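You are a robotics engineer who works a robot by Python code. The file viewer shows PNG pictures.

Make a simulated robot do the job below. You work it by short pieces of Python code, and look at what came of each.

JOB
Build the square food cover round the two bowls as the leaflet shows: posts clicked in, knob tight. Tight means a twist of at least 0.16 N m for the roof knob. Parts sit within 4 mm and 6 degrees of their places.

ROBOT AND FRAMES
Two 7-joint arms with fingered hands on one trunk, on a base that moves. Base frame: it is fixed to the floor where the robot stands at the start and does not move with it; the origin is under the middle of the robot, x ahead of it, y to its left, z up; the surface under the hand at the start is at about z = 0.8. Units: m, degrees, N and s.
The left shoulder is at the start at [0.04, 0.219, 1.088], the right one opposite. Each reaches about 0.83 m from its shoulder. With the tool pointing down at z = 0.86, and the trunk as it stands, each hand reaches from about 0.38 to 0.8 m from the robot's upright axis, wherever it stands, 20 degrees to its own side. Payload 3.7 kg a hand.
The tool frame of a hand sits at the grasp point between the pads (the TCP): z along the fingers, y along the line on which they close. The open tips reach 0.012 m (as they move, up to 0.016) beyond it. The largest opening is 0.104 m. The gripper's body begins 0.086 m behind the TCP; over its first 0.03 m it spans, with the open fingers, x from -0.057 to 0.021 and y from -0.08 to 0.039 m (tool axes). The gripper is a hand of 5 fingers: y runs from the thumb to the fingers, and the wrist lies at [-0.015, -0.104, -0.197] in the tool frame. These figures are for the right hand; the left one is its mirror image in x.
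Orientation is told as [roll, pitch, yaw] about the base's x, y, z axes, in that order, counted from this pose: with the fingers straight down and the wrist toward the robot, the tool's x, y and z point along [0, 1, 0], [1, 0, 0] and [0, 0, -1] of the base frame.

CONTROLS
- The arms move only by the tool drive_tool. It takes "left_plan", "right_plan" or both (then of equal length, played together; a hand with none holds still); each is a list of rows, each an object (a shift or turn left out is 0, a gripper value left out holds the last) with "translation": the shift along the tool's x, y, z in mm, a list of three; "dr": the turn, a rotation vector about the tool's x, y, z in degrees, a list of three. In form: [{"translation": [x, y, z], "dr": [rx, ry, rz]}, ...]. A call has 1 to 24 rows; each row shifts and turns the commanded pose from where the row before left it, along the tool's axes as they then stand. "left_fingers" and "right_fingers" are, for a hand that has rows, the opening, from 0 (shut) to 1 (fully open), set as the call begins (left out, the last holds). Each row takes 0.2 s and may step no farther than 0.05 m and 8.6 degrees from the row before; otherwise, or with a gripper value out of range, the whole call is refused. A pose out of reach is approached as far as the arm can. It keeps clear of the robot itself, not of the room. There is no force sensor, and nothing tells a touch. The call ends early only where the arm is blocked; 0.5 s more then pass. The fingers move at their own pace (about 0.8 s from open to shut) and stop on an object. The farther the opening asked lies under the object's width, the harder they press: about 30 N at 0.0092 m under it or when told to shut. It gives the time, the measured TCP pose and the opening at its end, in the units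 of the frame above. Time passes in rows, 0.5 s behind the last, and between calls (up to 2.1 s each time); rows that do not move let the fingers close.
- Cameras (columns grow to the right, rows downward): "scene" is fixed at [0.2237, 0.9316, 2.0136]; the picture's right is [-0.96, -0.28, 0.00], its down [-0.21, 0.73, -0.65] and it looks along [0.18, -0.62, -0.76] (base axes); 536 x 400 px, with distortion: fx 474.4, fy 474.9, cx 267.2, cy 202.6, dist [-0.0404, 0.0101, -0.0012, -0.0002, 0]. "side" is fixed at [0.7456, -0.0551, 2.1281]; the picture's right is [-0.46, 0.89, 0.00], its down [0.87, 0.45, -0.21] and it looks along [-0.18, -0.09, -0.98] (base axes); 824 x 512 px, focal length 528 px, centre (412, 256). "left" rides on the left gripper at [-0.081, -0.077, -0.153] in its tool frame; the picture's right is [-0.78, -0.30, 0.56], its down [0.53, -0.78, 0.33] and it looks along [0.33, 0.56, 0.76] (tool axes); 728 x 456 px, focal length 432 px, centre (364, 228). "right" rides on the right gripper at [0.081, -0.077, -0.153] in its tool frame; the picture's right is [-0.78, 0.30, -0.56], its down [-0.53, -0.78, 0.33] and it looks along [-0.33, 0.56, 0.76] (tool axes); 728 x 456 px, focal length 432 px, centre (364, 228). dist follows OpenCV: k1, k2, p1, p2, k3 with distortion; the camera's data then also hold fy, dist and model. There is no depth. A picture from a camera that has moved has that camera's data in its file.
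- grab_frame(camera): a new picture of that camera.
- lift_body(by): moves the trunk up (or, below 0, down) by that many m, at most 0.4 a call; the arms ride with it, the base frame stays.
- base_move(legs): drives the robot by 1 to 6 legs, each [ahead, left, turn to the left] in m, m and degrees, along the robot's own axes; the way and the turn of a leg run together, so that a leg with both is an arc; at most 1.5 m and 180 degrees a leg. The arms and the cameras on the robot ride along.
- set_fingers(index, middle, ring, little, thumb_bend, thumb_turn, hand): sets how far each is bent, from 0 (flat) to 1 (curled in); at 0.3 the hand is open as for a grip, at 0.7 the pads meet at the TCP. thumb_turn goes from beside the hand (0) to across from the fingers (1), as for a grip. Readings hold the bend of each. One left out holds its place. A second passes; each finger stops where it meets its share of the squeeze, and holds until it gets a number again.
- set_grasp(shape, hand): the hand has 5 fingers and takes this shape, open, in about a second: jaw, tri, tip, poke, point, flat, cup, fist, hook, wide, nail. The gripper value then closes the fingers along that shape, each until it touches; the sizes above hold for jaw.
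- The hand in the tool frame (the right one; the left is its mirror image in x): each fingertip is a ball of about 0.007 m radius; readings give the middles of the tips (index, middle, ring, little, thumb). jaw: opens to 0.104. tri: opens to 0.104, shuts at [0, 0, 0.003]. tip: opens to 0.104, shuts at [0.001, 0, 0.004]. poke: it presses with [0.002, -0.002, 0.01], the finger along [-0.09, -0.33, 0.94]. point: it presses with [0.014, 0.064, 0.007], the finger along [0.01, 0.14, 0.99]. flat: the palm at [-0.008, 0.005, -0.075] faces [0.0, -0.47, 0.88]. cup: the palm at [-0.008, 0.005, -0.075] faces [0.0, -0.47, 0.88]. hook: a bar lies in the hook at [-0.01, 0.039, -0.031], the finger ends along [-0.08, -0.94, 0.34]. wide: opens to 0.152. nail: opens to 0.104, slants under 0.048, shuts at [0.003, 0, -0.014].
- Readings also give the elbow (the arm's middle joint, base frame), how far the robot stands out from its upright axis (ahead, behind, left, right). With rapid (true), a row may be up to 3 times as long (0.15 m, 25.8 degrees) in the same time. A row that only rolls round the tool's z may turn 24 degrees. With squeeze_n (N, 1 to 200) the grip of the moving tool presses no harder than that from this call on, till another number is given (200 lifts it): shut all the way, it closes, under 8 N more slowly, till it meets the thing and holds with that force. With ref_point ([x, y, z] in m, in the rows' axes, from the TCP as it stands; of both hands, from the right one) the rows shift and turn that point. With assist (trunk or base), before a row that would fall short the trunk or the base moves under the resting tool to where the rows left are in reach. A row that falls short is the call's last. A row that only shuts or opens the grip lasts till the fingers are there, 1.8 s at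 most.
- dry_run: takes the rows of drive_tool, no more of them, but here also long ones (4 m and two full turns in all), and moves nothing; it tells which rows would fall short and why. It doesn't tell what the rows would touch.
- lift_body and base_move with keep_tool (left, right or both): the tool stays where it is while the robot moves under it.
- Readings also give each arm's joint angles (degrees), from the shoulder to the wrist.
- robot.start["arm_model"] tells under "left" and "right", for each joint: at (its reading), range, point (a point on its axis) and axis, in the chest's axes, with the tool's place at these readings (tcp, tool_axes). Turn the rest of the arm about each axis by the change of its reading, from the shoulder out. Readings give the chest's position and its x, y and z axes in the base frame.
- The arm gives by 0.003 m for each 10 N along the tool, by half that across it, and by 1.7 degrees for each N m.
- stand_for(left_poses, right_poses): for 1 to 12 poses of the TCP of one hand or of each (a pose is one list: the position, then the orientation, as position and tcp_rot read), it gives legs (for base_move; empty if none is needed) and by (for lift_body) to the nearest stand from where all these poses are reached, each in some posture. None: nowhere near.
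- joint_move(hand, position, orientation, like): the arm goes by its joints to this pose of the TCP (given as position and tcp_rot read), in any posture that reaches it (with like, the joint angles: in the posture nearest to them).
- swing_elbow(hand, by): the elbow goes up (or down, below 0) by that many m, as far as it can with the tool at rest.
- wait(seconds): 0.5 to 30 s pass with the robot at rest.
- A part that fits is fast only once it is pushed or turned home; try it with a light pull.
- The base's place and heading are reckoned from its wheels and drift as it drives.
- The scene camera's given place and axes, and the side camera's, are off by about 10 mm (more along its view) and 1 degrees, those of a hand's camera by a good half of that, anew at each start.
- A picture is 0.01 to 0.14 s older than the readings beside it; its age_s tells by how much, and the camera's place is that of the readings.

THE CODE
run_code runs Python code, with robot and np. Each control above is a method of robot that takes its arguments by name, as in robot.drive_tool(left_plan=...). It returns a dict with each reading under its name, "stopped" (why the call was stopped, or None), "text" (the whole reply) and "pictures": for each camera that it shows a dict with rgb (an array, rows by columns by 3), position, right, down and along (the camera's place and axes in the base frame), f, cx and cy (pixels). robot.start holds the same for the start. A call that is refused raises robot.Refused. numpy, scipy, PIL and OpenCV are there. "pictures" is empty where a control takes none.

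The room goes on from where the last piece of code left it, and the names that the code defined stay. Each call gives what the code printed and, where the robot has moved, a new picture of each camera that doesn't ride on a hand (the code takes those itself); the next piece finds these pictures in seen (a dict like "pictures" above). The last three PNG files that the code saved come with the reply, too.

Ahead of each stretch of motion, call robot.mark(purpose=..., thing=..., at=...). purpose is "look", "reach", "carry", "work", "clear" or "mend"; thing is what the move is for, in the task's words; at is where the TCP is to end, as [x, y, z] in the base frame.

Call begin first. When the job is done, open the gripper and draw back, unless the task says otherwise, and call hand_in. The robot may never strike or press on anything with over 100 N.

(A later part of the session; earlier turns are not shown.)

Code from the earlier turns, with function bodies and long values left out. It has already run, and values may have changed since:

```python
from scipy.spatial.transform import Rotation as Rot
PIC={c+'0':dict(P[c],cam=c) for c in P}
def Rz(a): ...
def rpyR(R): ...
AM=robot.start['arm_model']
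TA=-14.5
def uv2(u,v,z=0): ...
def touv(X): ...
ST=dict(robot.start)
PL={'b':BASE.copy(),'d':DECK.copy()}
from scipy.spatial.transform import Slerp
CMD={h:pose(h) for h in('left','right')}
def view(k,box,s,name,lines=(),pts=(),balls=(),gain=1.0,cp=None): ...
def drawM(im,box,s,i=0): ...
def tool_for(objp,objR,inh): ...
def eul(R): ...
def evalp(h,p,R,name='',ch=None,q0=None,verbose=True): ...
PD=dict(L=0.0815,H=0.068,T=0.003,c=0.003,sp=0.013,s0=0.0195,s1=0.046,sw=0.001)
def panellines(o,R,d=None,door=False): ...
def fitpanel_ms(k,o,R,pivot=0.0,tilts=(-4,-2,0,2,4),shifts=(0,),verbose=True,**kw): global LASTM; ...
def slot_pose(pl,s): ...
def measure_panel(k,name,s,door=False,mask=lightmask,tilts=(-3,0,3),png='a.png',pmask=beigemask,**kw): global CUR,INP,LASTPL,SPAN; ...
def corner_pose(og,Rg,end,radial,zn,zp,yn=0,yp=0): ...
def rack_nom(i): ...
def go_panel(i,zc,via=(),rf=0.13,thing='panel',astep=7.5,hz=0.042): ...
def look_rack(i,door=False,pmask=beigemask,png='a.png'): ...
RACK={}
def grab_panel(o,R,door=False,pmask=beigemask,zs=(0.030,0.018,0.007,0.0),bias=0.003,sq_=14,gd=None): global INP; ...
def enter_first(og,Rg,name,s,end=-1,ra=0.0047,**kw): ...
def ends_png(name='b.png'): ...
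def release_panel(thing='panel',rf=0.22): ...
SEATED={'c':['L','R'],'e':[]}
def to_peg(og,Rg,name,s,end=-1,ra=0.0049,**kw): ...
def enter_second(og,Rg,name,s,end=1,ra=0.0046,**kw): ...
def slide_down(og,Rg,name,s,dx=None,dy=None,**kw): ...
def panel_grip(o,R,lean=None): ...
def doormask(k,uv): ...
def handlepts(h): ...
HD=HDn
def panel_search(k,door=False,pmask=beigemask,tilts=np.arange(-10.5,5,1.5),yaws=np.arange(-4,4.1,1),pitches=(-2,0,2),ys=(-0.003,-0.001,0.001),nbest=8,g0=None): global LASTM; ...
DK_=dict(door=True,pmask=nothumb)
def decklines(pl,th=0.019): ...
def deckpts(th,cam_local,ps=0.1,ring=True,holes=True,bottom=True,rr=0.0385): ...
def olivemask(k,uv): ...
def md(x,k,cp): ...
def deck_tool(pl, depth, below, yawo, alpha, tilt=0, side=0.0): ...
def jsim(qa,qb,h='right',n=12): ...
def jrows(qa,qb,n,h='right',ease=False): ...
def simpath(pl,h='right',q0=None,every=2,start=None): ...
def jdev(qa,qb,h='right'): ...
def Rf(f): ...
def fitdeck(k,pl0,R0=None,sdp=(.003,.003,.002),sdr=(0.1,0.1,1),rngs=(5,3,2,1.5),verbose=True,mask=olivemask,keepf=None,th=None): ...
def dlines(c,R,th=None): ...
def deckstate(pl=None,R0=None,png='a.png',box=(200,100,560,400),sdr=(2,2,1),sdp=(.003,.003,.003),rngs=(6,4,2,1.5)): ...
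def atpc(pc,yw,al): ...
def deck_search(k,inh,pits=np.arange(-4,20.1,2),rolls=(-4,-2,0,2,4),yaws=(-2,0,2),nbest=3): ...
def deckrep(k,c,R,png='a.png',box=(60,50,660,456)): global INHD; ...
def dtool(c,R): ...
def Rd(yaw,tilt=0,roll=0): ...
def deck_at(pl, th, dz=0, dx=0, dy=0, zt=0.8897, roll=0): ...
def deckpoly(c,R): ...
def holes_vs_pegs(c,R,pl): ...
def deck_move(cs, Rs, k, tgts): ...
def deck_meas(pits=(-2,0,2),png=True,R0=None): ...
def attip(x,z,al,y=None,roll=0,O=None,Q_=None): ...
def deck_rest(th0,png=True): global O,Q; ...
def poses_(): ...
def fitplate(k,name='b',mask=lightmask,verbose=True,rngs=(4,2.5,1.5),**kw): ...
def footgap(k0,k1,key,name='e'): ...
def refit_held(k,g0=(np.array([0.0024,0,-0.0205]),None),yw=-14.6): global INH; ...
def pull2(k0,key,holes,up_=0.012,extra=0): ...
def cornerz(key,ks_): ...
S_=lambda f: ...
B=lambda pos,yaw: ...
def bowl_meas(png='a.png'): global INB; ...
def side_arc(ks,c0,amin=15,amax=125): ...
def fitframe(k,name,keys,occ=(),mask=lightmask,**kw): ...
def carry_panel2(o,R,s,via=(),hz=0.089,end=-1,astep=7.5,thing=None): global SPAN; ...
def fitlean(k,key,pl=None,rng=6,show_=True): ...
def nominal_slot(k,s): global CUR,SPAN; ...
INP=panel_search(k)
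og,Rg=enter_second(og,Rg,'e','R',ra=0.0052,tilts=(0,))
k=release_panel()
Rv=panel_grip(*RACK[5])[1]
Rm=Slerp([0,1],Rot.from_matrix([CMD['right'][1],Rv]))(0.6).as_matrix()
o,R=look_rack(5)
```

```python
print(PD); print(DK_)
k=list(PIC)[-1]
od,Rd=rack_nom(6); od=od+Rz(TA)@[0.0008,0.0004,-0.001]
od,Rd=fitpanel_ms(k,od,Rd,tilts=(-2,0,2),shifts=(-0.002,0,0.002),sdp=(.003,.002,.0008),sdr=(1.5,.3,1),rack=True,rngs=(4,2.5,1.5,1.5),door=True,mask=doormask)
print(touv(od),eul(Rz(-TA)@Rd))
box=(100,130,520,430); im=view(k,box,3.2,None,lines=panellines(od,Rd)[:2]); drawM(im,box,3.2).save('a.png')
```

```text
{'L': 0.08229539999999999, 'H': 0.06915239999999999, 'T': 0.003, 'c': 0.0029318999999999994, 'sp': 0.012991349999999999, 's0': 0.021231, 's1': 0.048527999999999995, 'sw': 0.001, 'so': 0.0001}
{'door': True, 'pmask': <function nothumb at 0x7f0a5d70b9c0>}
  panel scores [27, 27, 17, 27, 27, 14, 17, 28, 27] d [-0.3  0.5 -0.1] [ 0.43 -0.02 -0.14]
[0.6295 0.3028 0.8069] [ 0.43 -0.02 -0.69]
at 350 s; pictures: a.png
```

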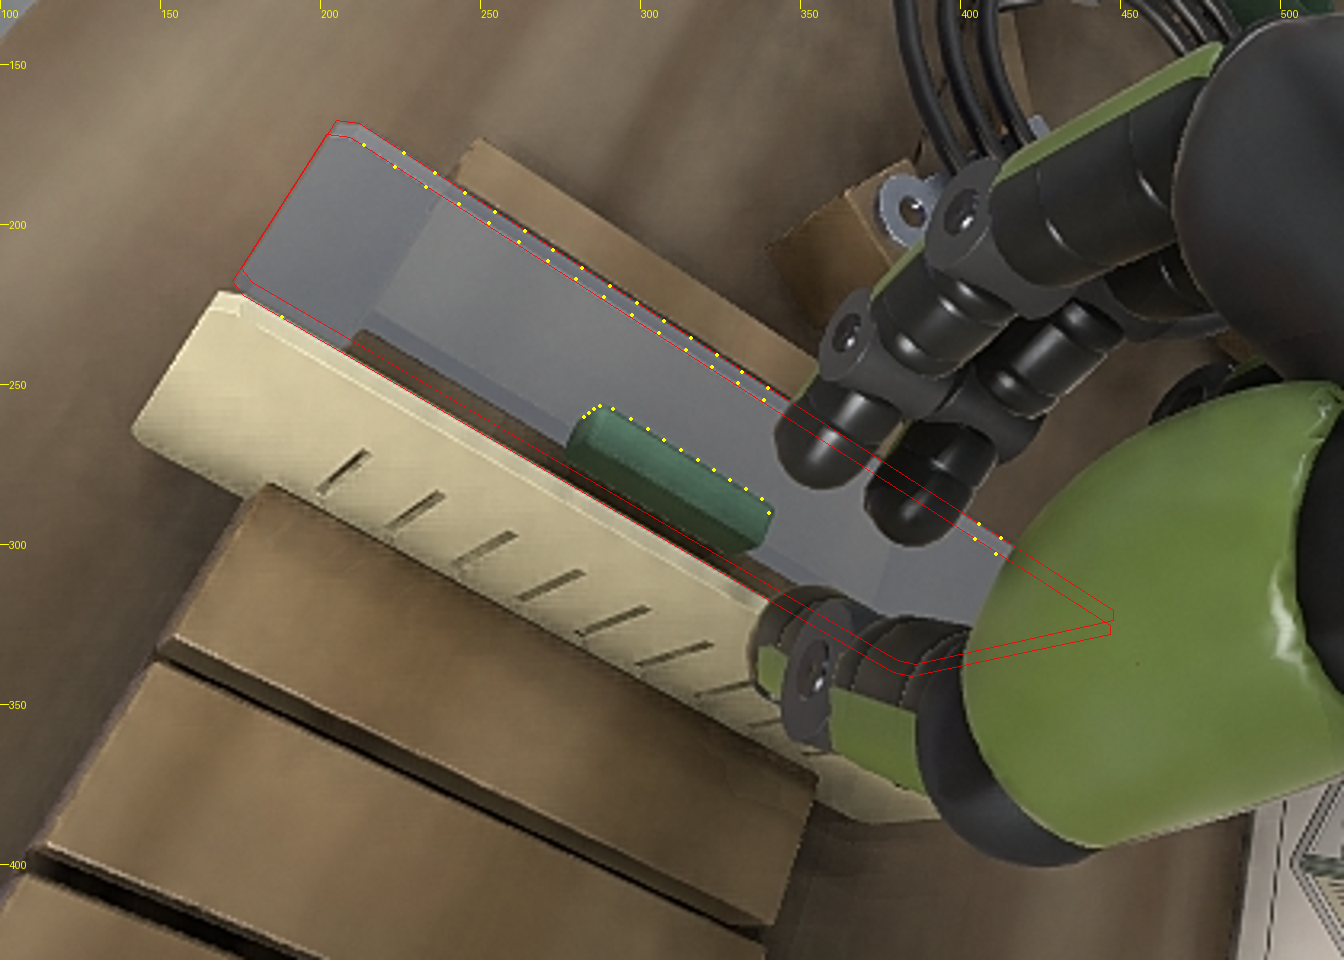

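```python
RACK[6]=(od,Rd); print(HD); A2,D2=handlepts(HD); print(A2.min(0),A2.max(0))
```

```text
[0.0187 0.0093 0.0278 0.0389]
[-0.0187 -0.0108  0.0278] [ 0.0187 -0.0015  0.0389]
at 350 s; pictures: none, as the robot has not moved
```

```python
o,R=grab_panel(o,R)
print(touv(ST['right_elbow']))
ogB,RgB=slot_pose(PL['e'],'B'); pB,RB=corner_pose(ogB,RgB,-1,0.005,0.089,0.097); print(touv(pB),rpyR(RB) if callable(rpyR) else None)
evalp('right',pB,RB,'B hover'); pB2,RB2=tool_for(ogB,RgB,INP); evalp('right',pB2,RB2,'B seat')
```

```text
right 4 rows; meas-cmd mm [0.6 0.5 0.9] deg [ 0.29 -0.08  0.42] gap 0.0142 elbow [ 0.492 -0.091  1.09 ]
  panel scores [47, 46, 66, 47, 66, 66, 52, 66, 53, 52] d [ 0.2  0.  -0.1] [-0.02  0.04  0.23]
  grip pt in tool [0.1 3.4 3.2] bend [0.65, 0.67, 0.95, 0.96, 0.65, 1.0]
right 3 rows; meas-cmd mm [-1.8 -2.2 -2.3] deg [0.07 0.11 0.11] gap 0.0002 elbow [ 0.495 -0.092  1.086]
  panel scores [58, 41, 58, 42, 90, 37, 90, 90, 65, 90] d [-0.4 -0.8  1.6] [ 1.37 -0.54 -0.11]
  held: grip pt in tool [-0.4 -0.3  1.1] [ 1.5  -0.54 -0.6 ] gap 0.0002
[ 0.4951 -0.0919  1.0856]
[ 0.7061 -0.0682  1.0559] [ -2.2684   1.5026 -28.7438]
right B hover    e=  0.0 margin   35 (J6) [108  45 -99  98  69 -80  68] elbow [ 0.42 -0.27  1.24] wrist [ 0.61 -0.05  1.26]
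right B seat     e=  0.0 margin   34 (J6) [ 81  48 -79 101  52 -81  68] elbow [ 0.41 -0.28  1.14] wrist [ 0.61 -0.06  1.16]
at 353 s; pictures: scene, side, b.png
```

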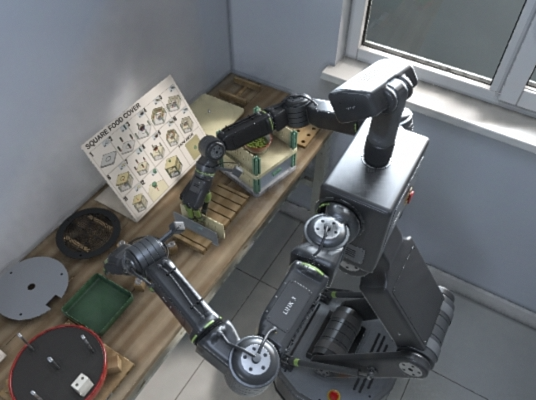

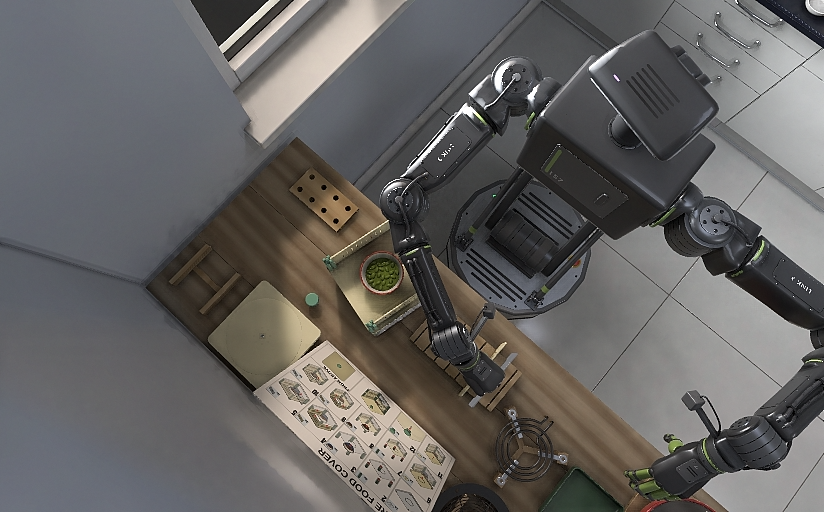

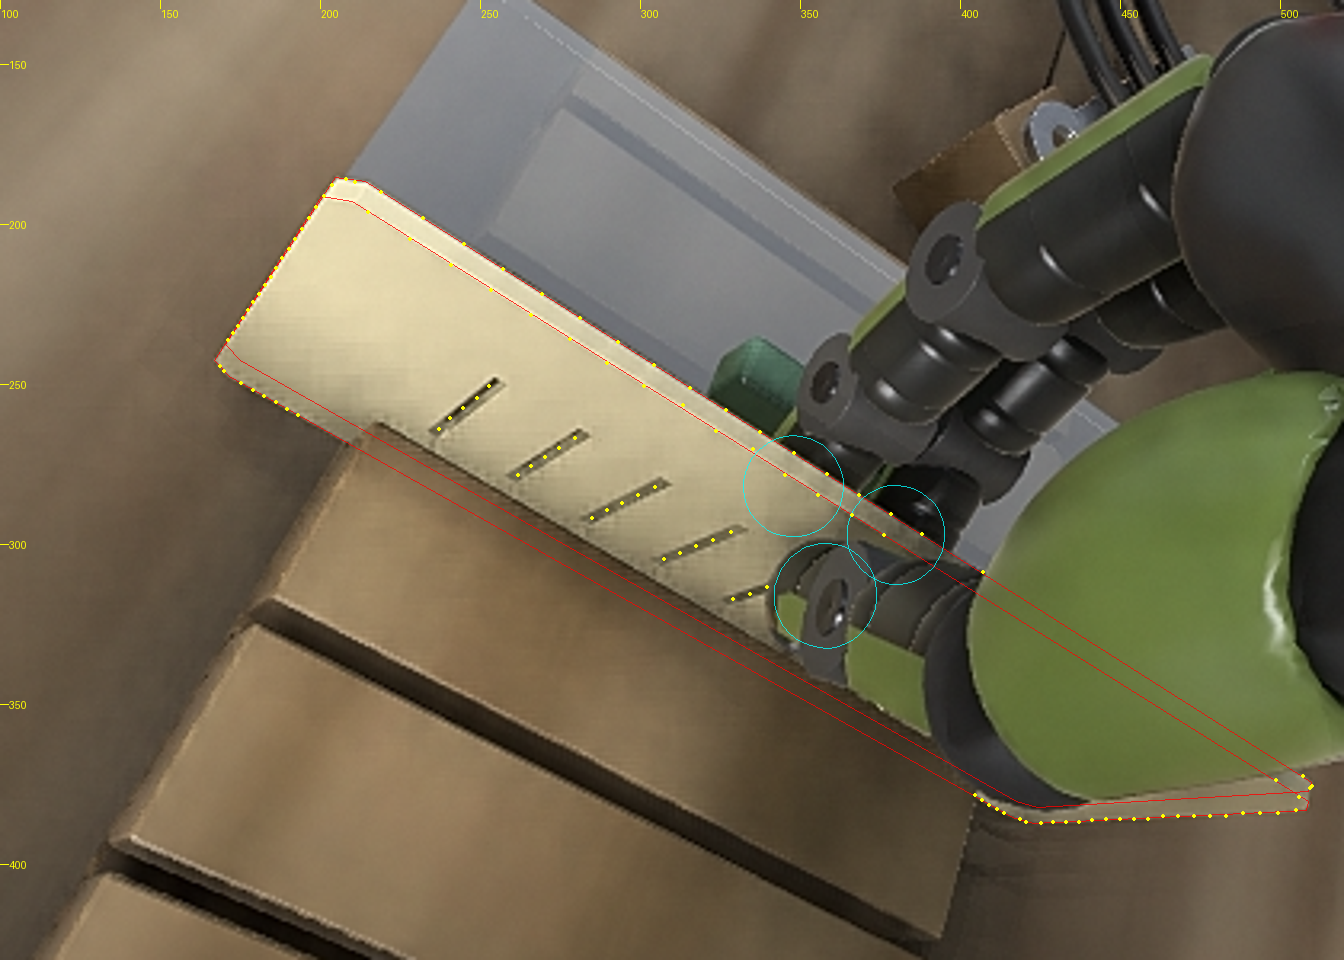

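```python
k=carry_panel2(o,R,'B',via=[(uv2(0.662,0.055,1.010),-55),(uv2(0.695,-0.04,1.008),-100)])
INP=panel_search(k)
og,Rg=measure_panel(k,'e','B',tilts=(0,))
```

```text
23 rows
bottom z [0.82  0.846 0.866 0.9   0.928 0.952 0.974 0.989 0.996 1.001 1.006 1.009 1.01  1.01  1.01  1.01  1.009 1.009 1.008 1.007 1.002 0.997 0.995] v [np.float64(0.27), np.float64(0.27), np.float64(0.26), np.float64(0.25), np.float64(0.23), np.float64(0.21), np.float64(0.17), np.float64(0.14), np.float64(0.12), np.float64(0.11), np.float64(0.09), np.float64(0.08), np.float64(0.06), np.float64(0.04), np.float64(0.03), np.float64(0.01), np.float64(-0.0), np.float64(-0.02), np.float64(-0.03), np.float64(-0.05), np.float64(-0.06), np.float64(-0.06), np.float64(-0.07)]
right 23 rows; meas-cmd mm [ 1.3  1.3 -0.1] deg [-0.29  0.16  0.05] gap 0.0001 elbow [ 0.422 -0.274  1.218]
  search scores [114, 93, 114, 93, 114, 114, 114, 114] in-hand rot [-1.5  -0.12 -2.13] grip pt [-0.6 -0.4  1.3]
  panel scores [114] d [-0. -0.  0.] [0. 0. 0.]
  frame d [ 0.6 -1.2  0.1] 0.2 tilt [0.03 0.01] posts [-0.   0.4  1.1  0.4  0.  -0.6] scores [161, 97, 100, 89]
  corners (radial,lateral,z): neg [ 3.3  0.1 88.3] pos [ 6.7 -5.2 96.5] rot [-2.87 -2.86 -1.83] span 174.3
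at 359 s; pictures: scene, side, a.png
```

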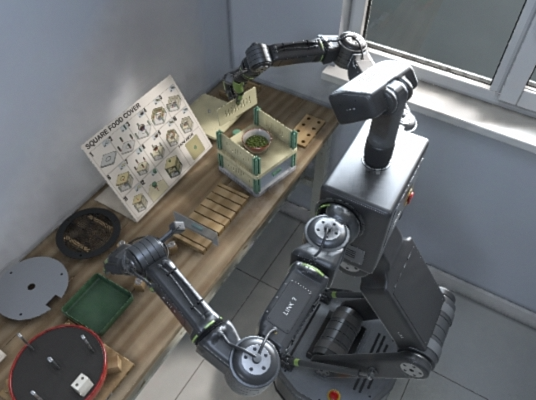

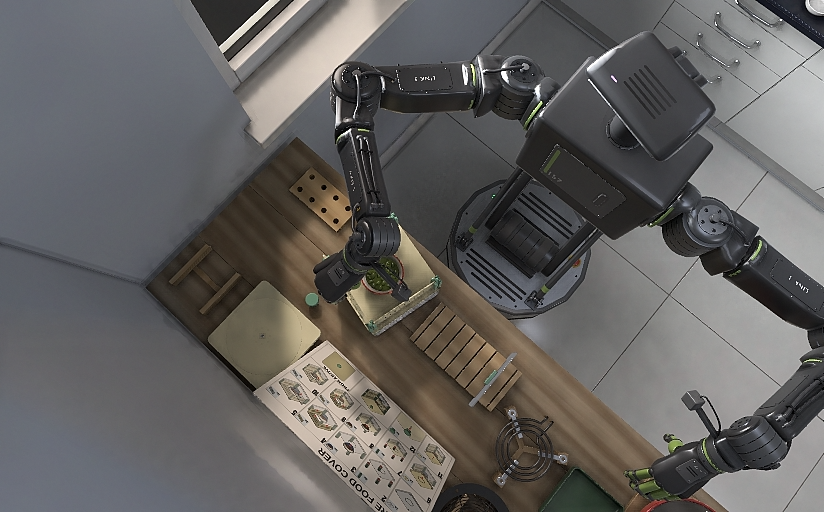

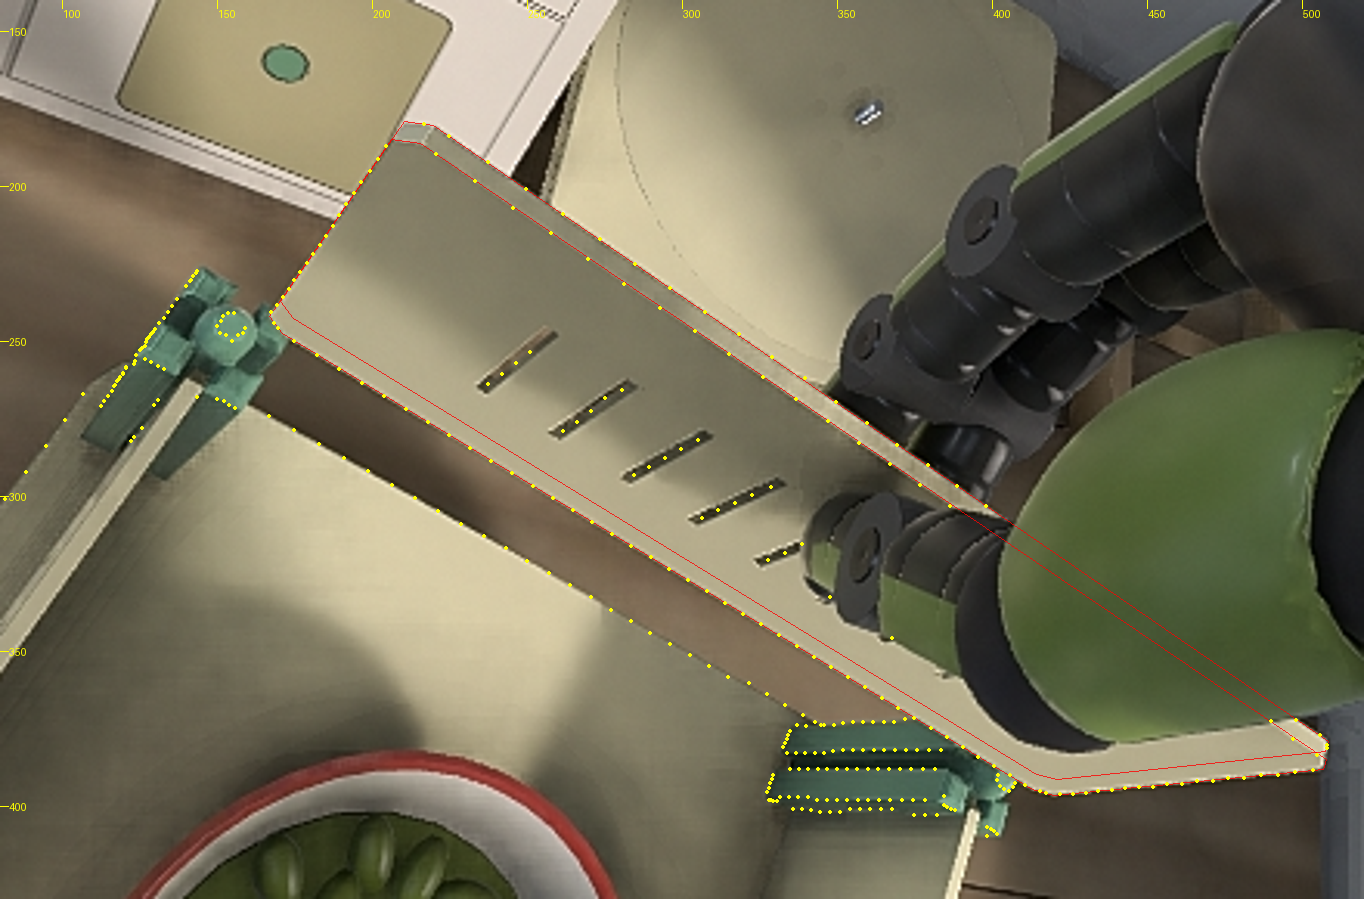

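```python
og,Rg=to_peg(og,Rg,'e','B',ra=0.0052,tilts=(0,))
ends_png()
```

```text
right 4 rows; meas-cmd mm [-1.7  0.2 -0.4] deg [ 0.37 -0.1  -0.15] gap 0.0001 elbow [ 0.415 -0.283  1.208]
  lag [-1.5  1.1 -0.7]
  panel scores [114] d [-0.  -0.1  0.1] [-0.06  0.07 -0.  ]
  frame d [-0.3 -0.1  0.1] 0.09 tilt [ 0.11 -0.04] posts [ 0.1  0.5  0.8  0.4  0.2 -0.5] scores [153, 87, 78, 106]
  corners (radial,lateral,z): neg [ 4.6 -1.2 73. ] pos [ 5.1 -1.3 80.7] rot [-0.18 -2.68 -0.06] span 174.1
at 360 s; pictures: scene, side, a.png, b.png
```

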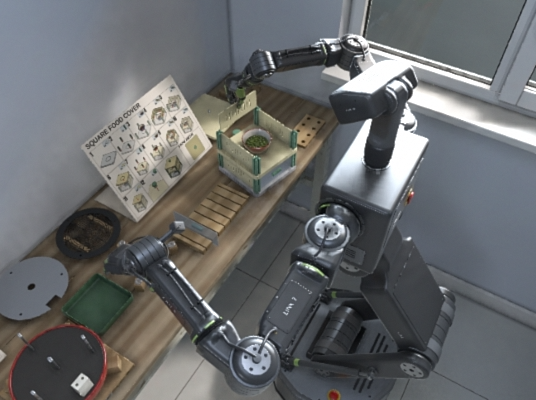

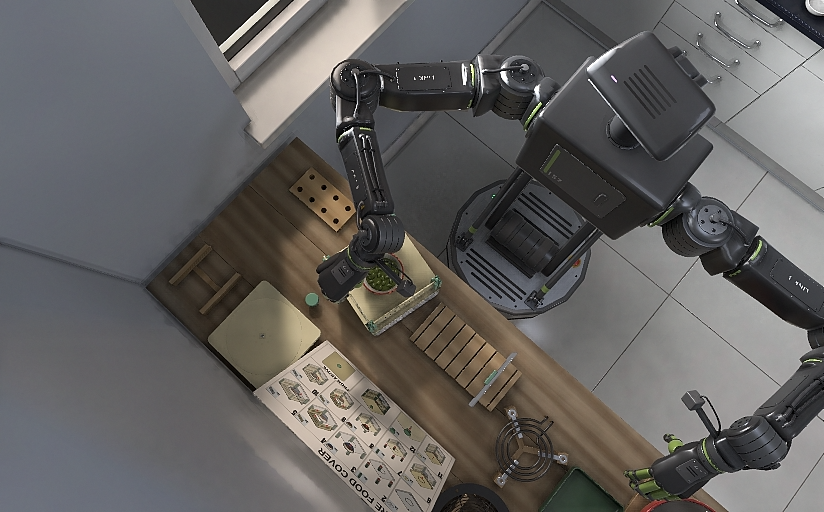

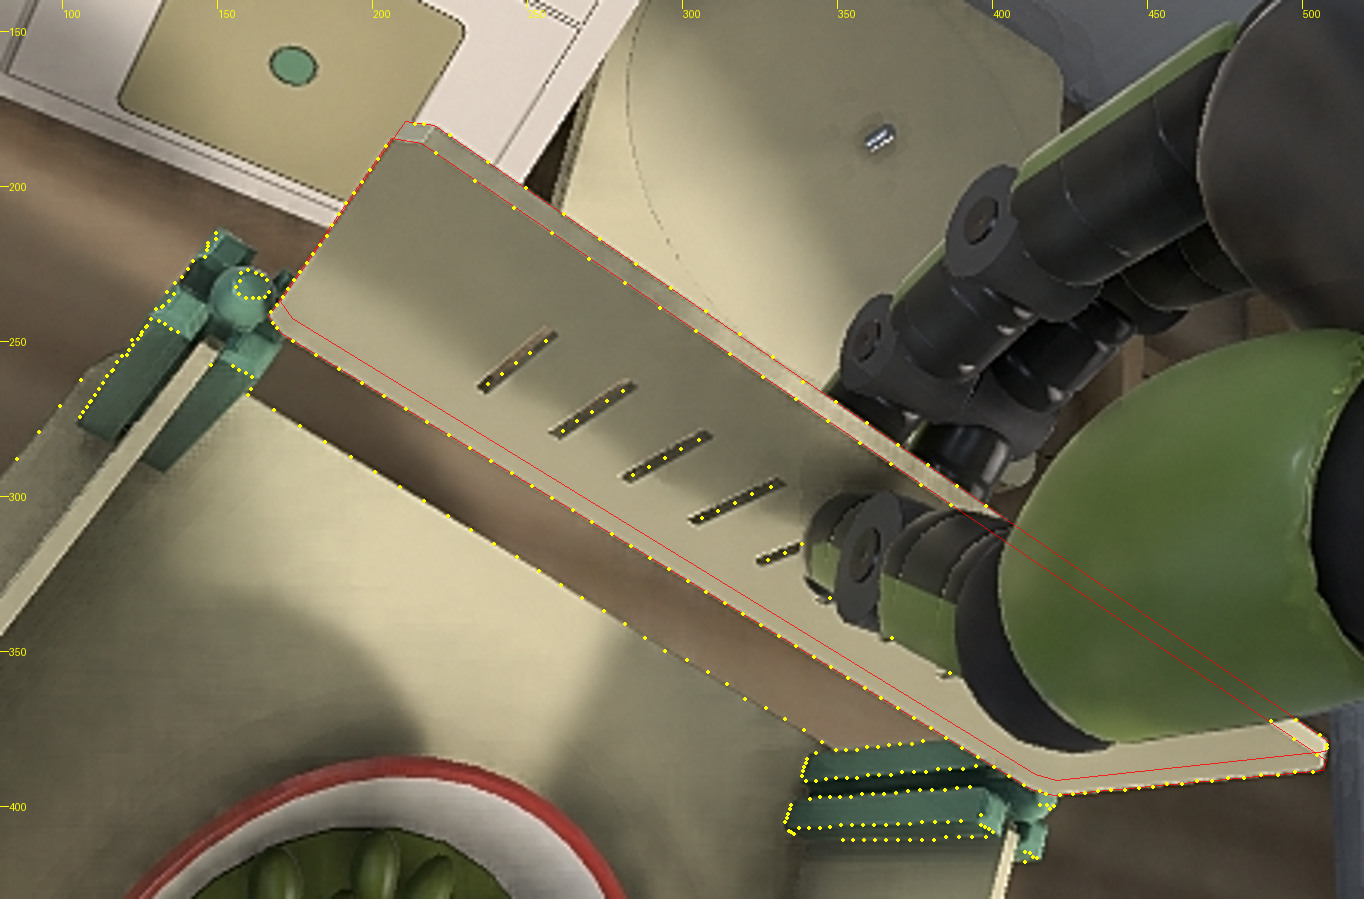

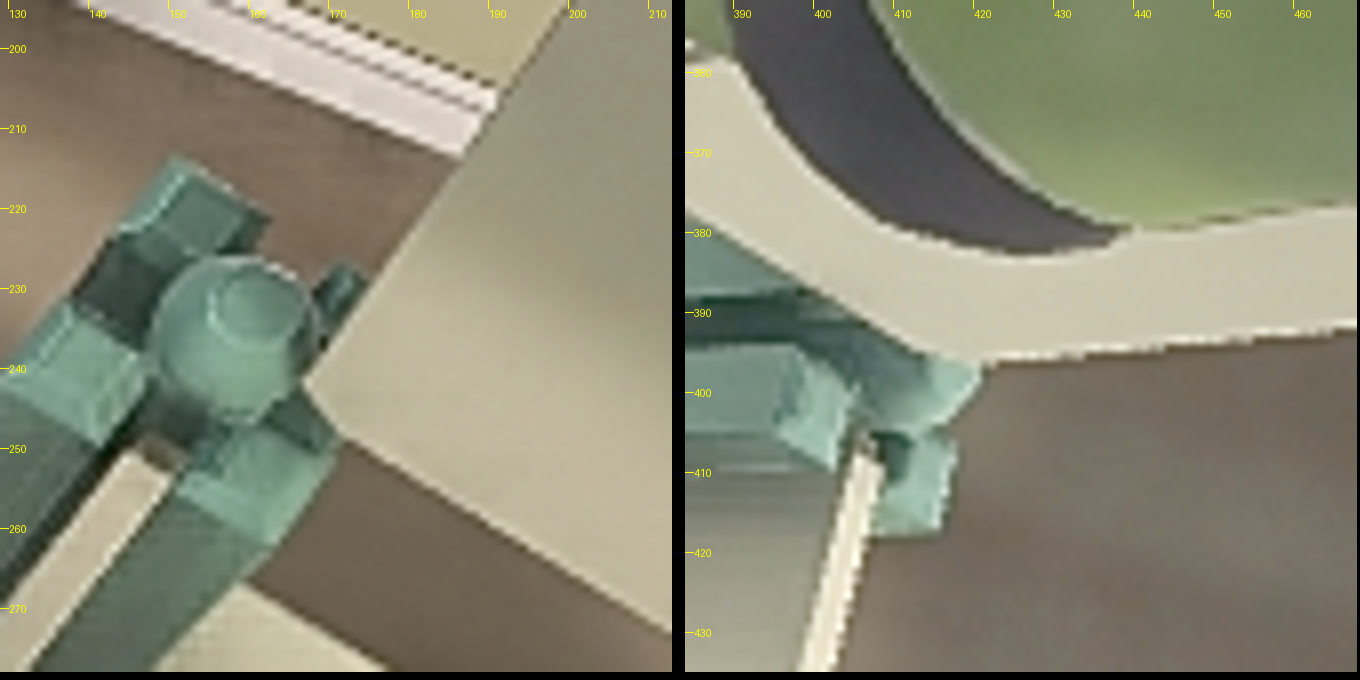

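```python
og,Rg=enter_first(og,Rg,'e','B',ra=0.005,tilts=(0,))
ends_png()
```

```text
right 4 rows; meas-cmd mm [ 1.1 -0.6  0.4] deg [-0.12 -0.12  0.01] gap 0.0001 elbow [ 0.419 -0.281  1.204]
  lag [ 0.2 -0.6 -0.1]
  panel scores [114] d [ 0.1  0.  -0.1] [-0.05 -0.07 -0.  ]
  frame d [-0.5 -0.7  0.6] -0.02 tilt [ 0.11 -0.05] posts [-0.2  0.6  0.7  0.3  0.1 -0.9] scores [153, 93, 64, 79]
  corners (radial,lateral,z): neg [ 5.1  0.7 62.6] pos [ 4.9  0.4 72. ] rot [ 0.02 -3.28 -0.1 ] span 174.3
at 361 s; pictures: scene, side, a.png, b.png
```

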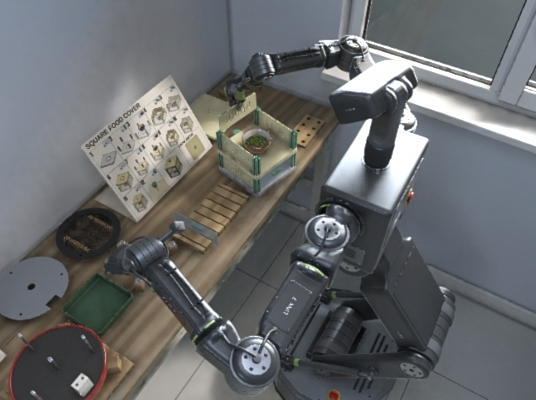

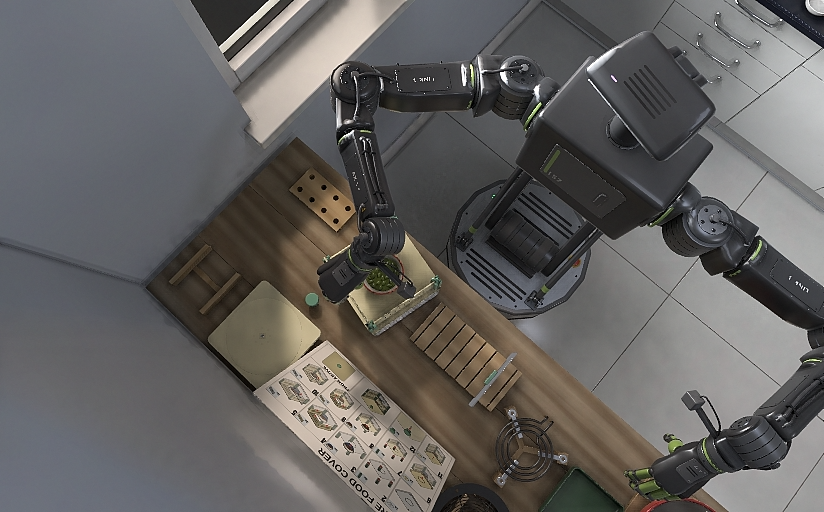

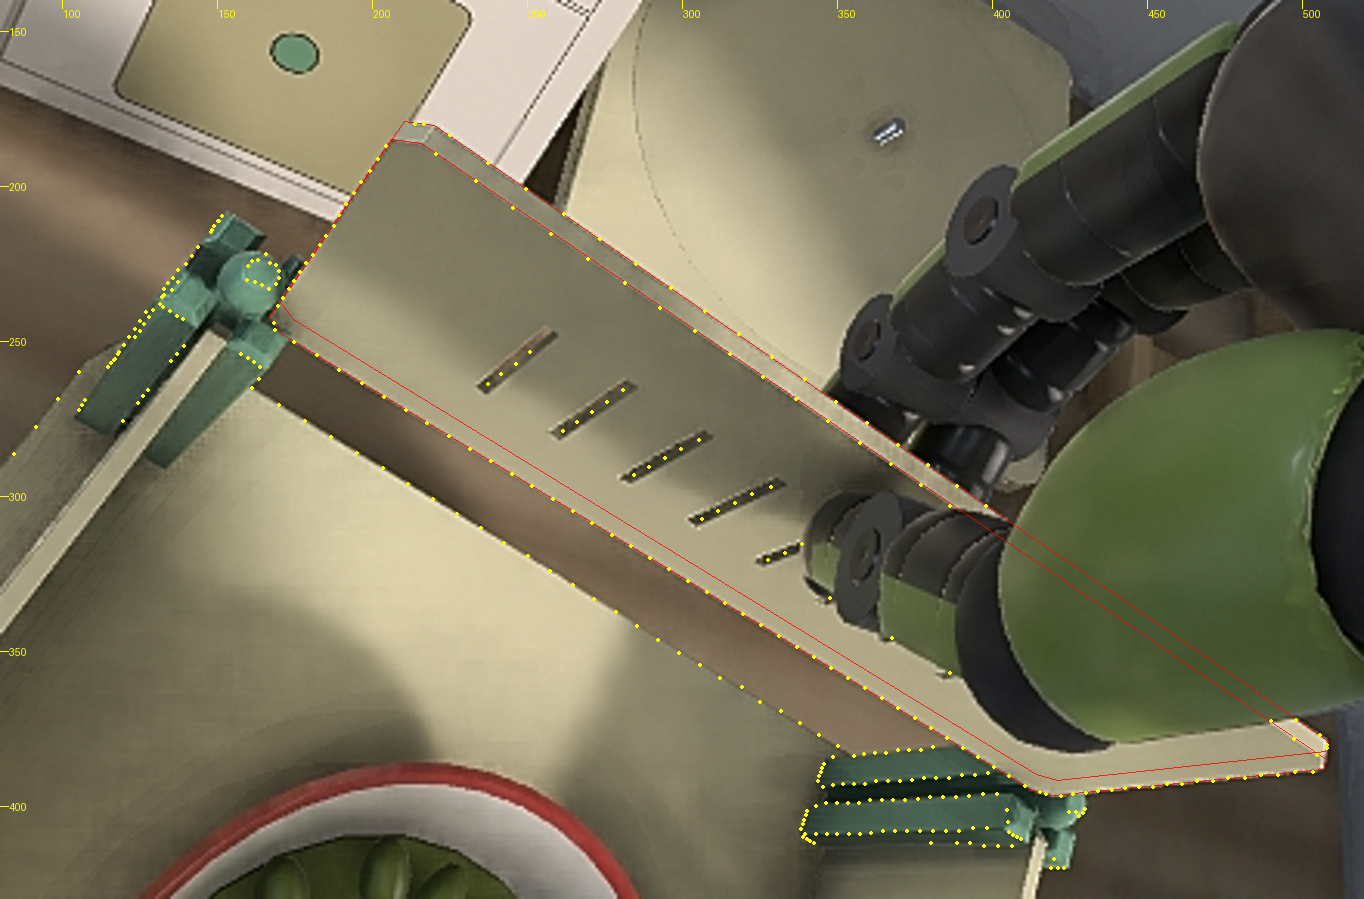

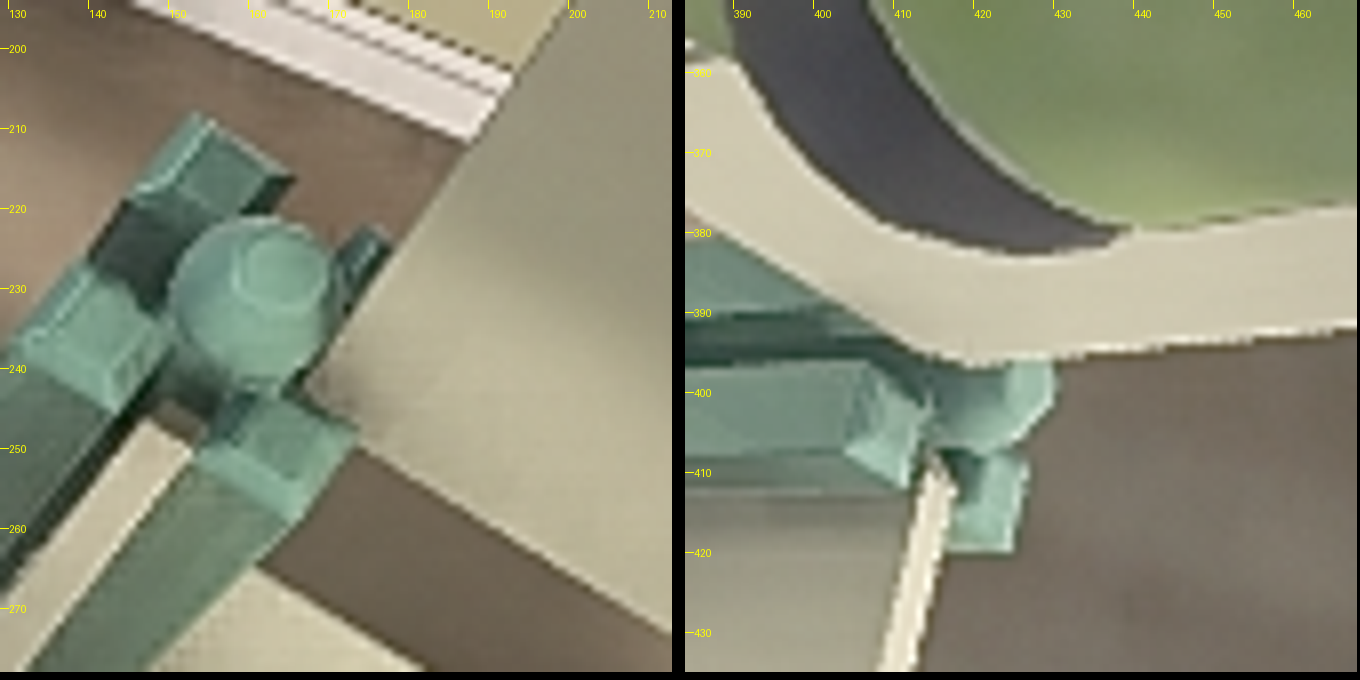

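```python
og,Rg=enter_second(og,Rg,'e','B',ra=0.0047,tilts=(0,))
ends_png()
```

```text
right 3 rows; meas-cmd mm [0.  0.9 0.4] deg [ 0.18  0.04 -0.02] gap 0.0001 elbow [ 0.407 -0.293  1.201]
  lag [-0.2  0.9  0.4]
  panel scores [108] d [ 0.1 -0.  -0. ] [-0.04 -0.11 -0.05]
  frame d [ 0.1 -0.1 -0.1] -0.16 tilt [0.03 0.03] posts [-0.2  0.4  0.4  0.5  0.2 -0.7] scores [130, 73, 83, 62]
  corners (radial,lateral,z): neg [ 4.6 -0.7 60.1] pos [ 5.5 -0.9 60.1] rot [-0.21  0.03 -0.08] span 174.6
at 362 s; pictures: scene, side, a.png, b.png
```

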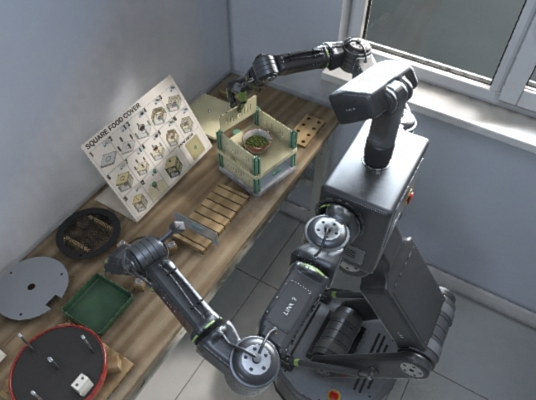

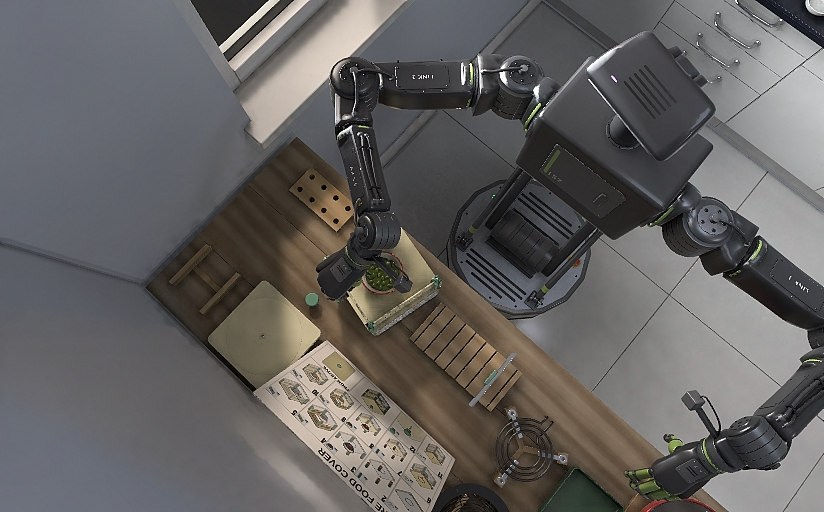

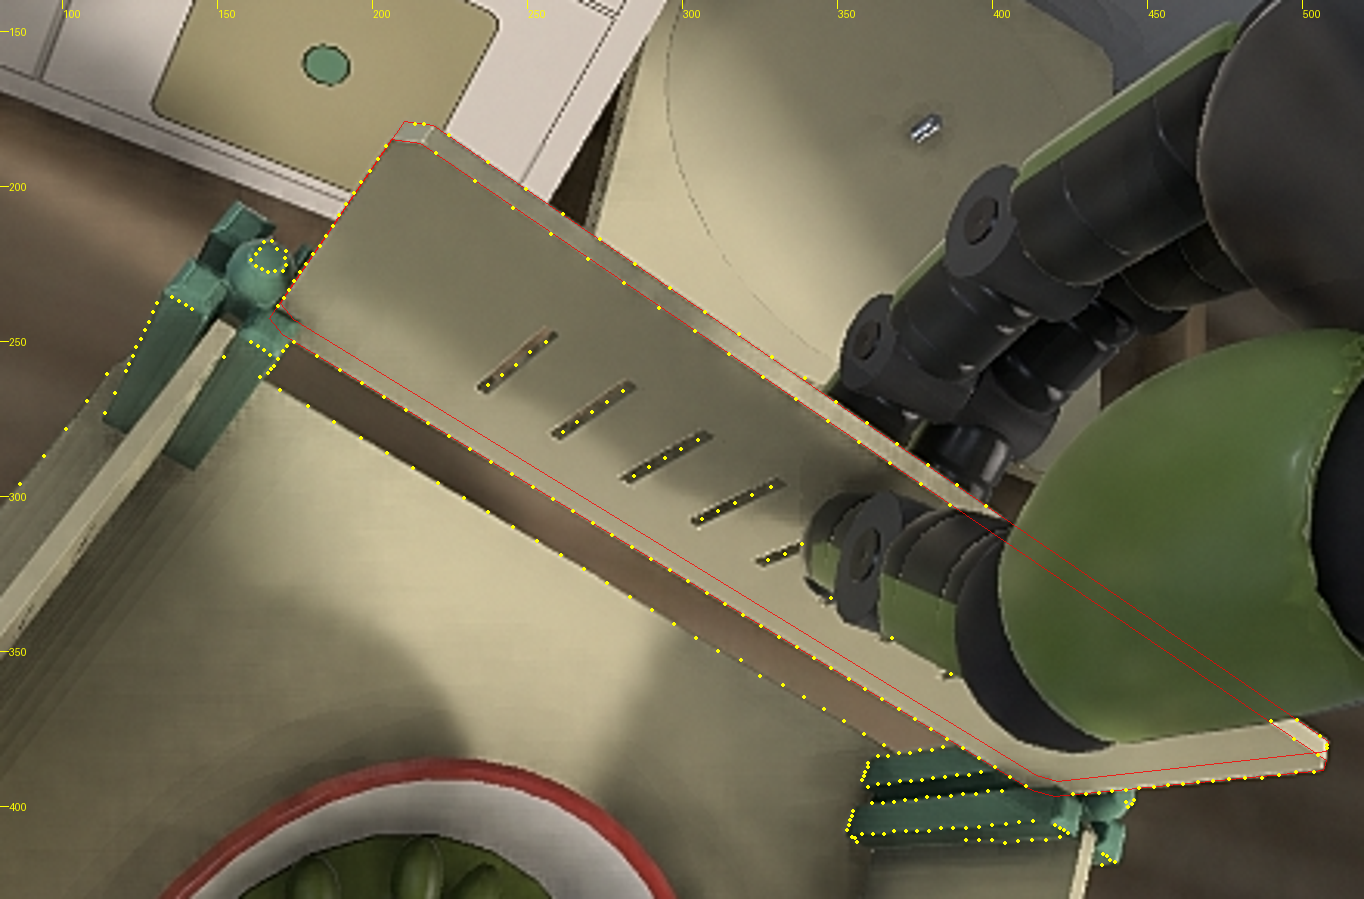

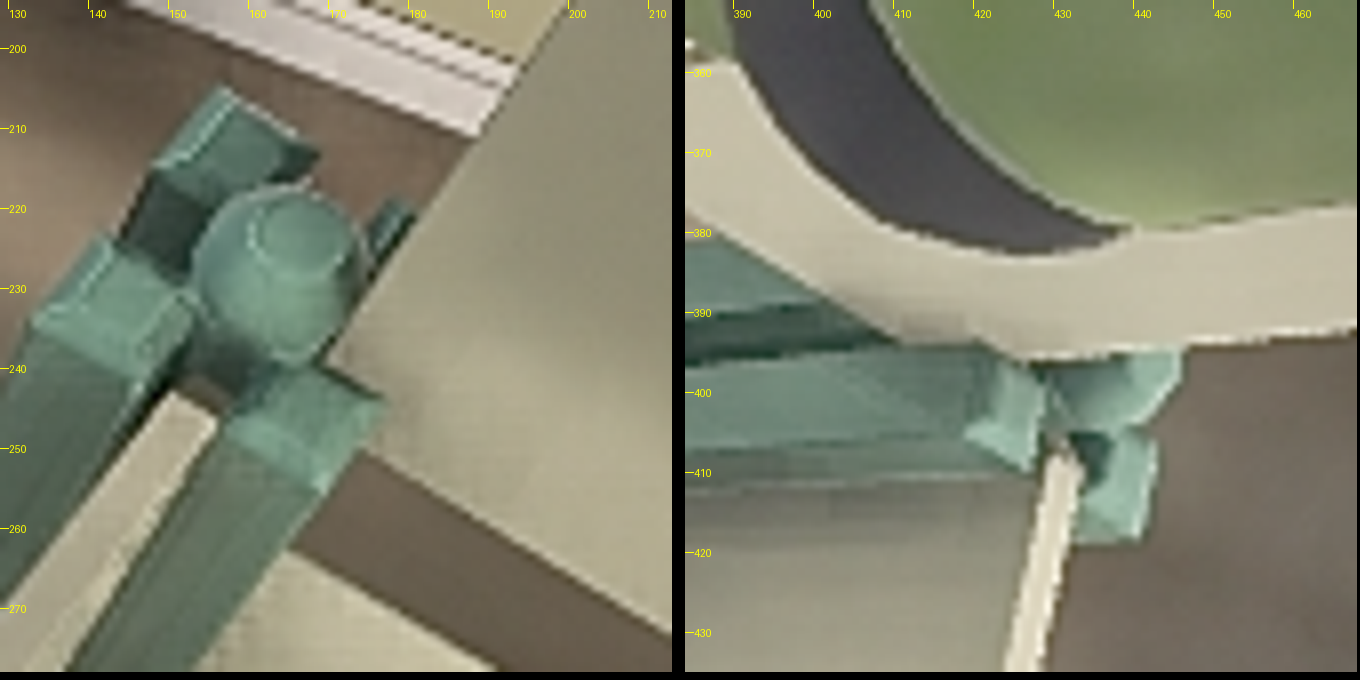

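```python
k=slide_down(og,Rg,'e','B')
```

```text
right 6 rows; meas-cmd mm [ 1.8 -1.  -0.3] deg [0.07 0.04 0.01] gap 0.0001 elbow [ 0.412 -0.296  1.175]
  lag [ 0.7 -0.1  0.4] panel bottom by hand pose -0.2
at 364 s; pictures: scene, side, a.png
```

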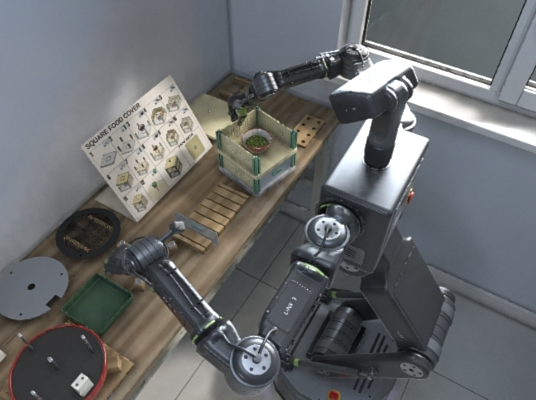

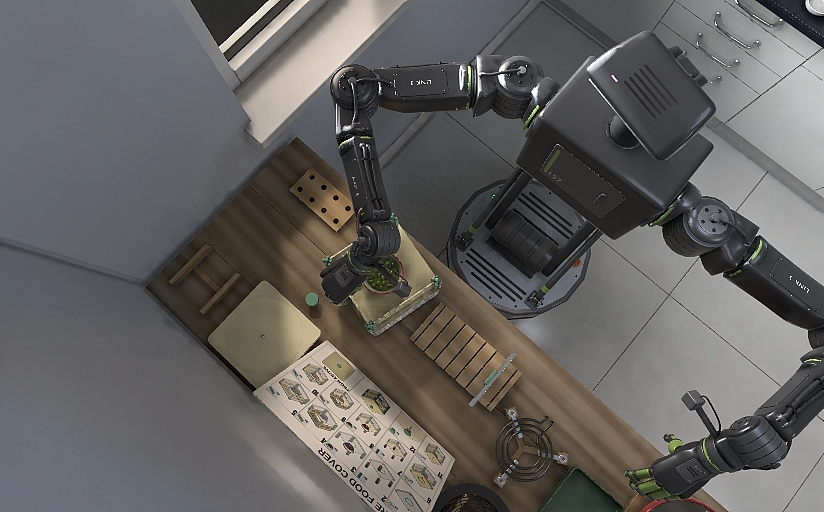

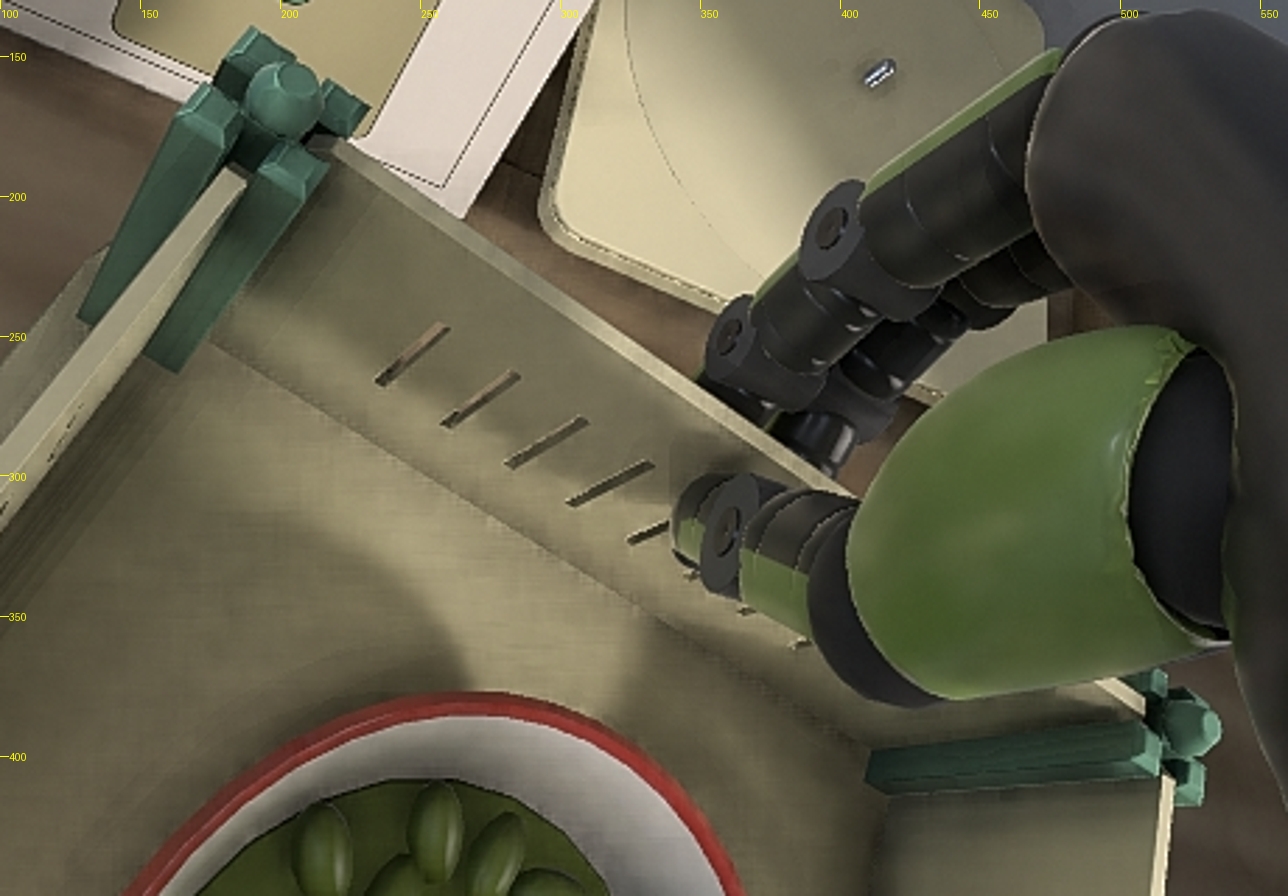

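```python
k=release_panel(); SEATED['e'].append('B')
ogF,RgF=slot_pose(PL['e'],'F'); INP0=INP
for lean in (0,-12,12):
    LEAN=lean; GD=0.014
    od,Rd=RACK[6]; tg,Rt=panel_grip(od,Rd); INP=(Rt.T@(od-tg),Rt.T@Rd)
    print('lean',lean)
    evalp('right',tg,Rt,'rack')
    pF,RF=corner_pose(ogF,RgF,-1,0.005,0.089,0.097); q,_,_=evalp('right',pF,RF,'F hover'); pF,RF=tool_for(ogF,RgF,INP); evalp('right',pF,RF,'F seat')
    print('  cam',touv(pF+RF@[0.081,-0.077,-0.153]))
print(AM['right']['range'])
```

```text
right 2 rows; meas-cmd mm [ 1.3 -0.7 -1.4] deg [0.11 0.13 0.11] gap 0.0237 elbow [ 0.41  -0.293  1.175]
lean 0
right rack       e=  0.0 margin   25 (J2) [ 77   2 -90  65  98 -51 -33] elbow [ 0.5  -0.05  1.1 ] wrist [0.64 0.2  1.06]
right F hover    e=  0.0 margin    9 (J4) [ 132   48 -115  135   79  -83   99] elbow [ 0.36 -0.28  1.31] wrist [ 0.44 -0.01  1.26]
right F seat     e=  0.1 margin    4 (J4) [ 112   51 -115  140   57  -83  107] elbow [ 0.39 -0.3   1.24] wrist [ 0.43 -0.02  1.16]
  cam [0.483  0.0681 1.1175]
lean -12
right rack       e=  0.0 margin   29 (J2) [ 76   6 -90  78  78 -47 -21] elbow [ 0.5  -0.07  1.09] wrist [0.6  0.2  1.06]
right F hover    e=  0.0 margin   13 (J4) [ 135   36 -119  131   83  -87   97] elbow [ 0.38 -0.24  1.35] wrist [0.45 0.03 1.25]
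right F seat     e=  0.0 margin    9 (J4) [ 117   39 -120  135   64  -89  107] elbow [ 0.42 -0.25  1.27] wrist [0.44 0.02 1.16]
  cam [0.4904 0.0979 1.0973]
lean 12
right rack       e=  0.0 margin   20 (J2) [ 77  -3 -90  49 114 -61 -43] elbow [ 0.5  -0.02  1.1 ] wrist [0.68 0.2  1.05]
right F hover    e=  0.1 margin    5 (J4) [ 125   59 -108  139   74  -79   99] elbow [ 0.34 -0.33  1.26] wrist [ 0.43 -0.05  1.25]
right F seat     e=  0.1 margin    2 (J4) [ 108   63 -113  142   51  -74  106] elbow [ 0.35 -0.34  1.21] wrist [ 0.42 -0.06  1.15]
  cam [0.4747 0.0349 1.131 ]
[[-66.0, 170.0], [-23.0, 147.0], [-147.0, 147.0], [2.0, 144.0], [-164.0, 164.0], [-115.0, 115.0], [-172.0, 172.0]]
at 366 s; pictures: scene, side
```

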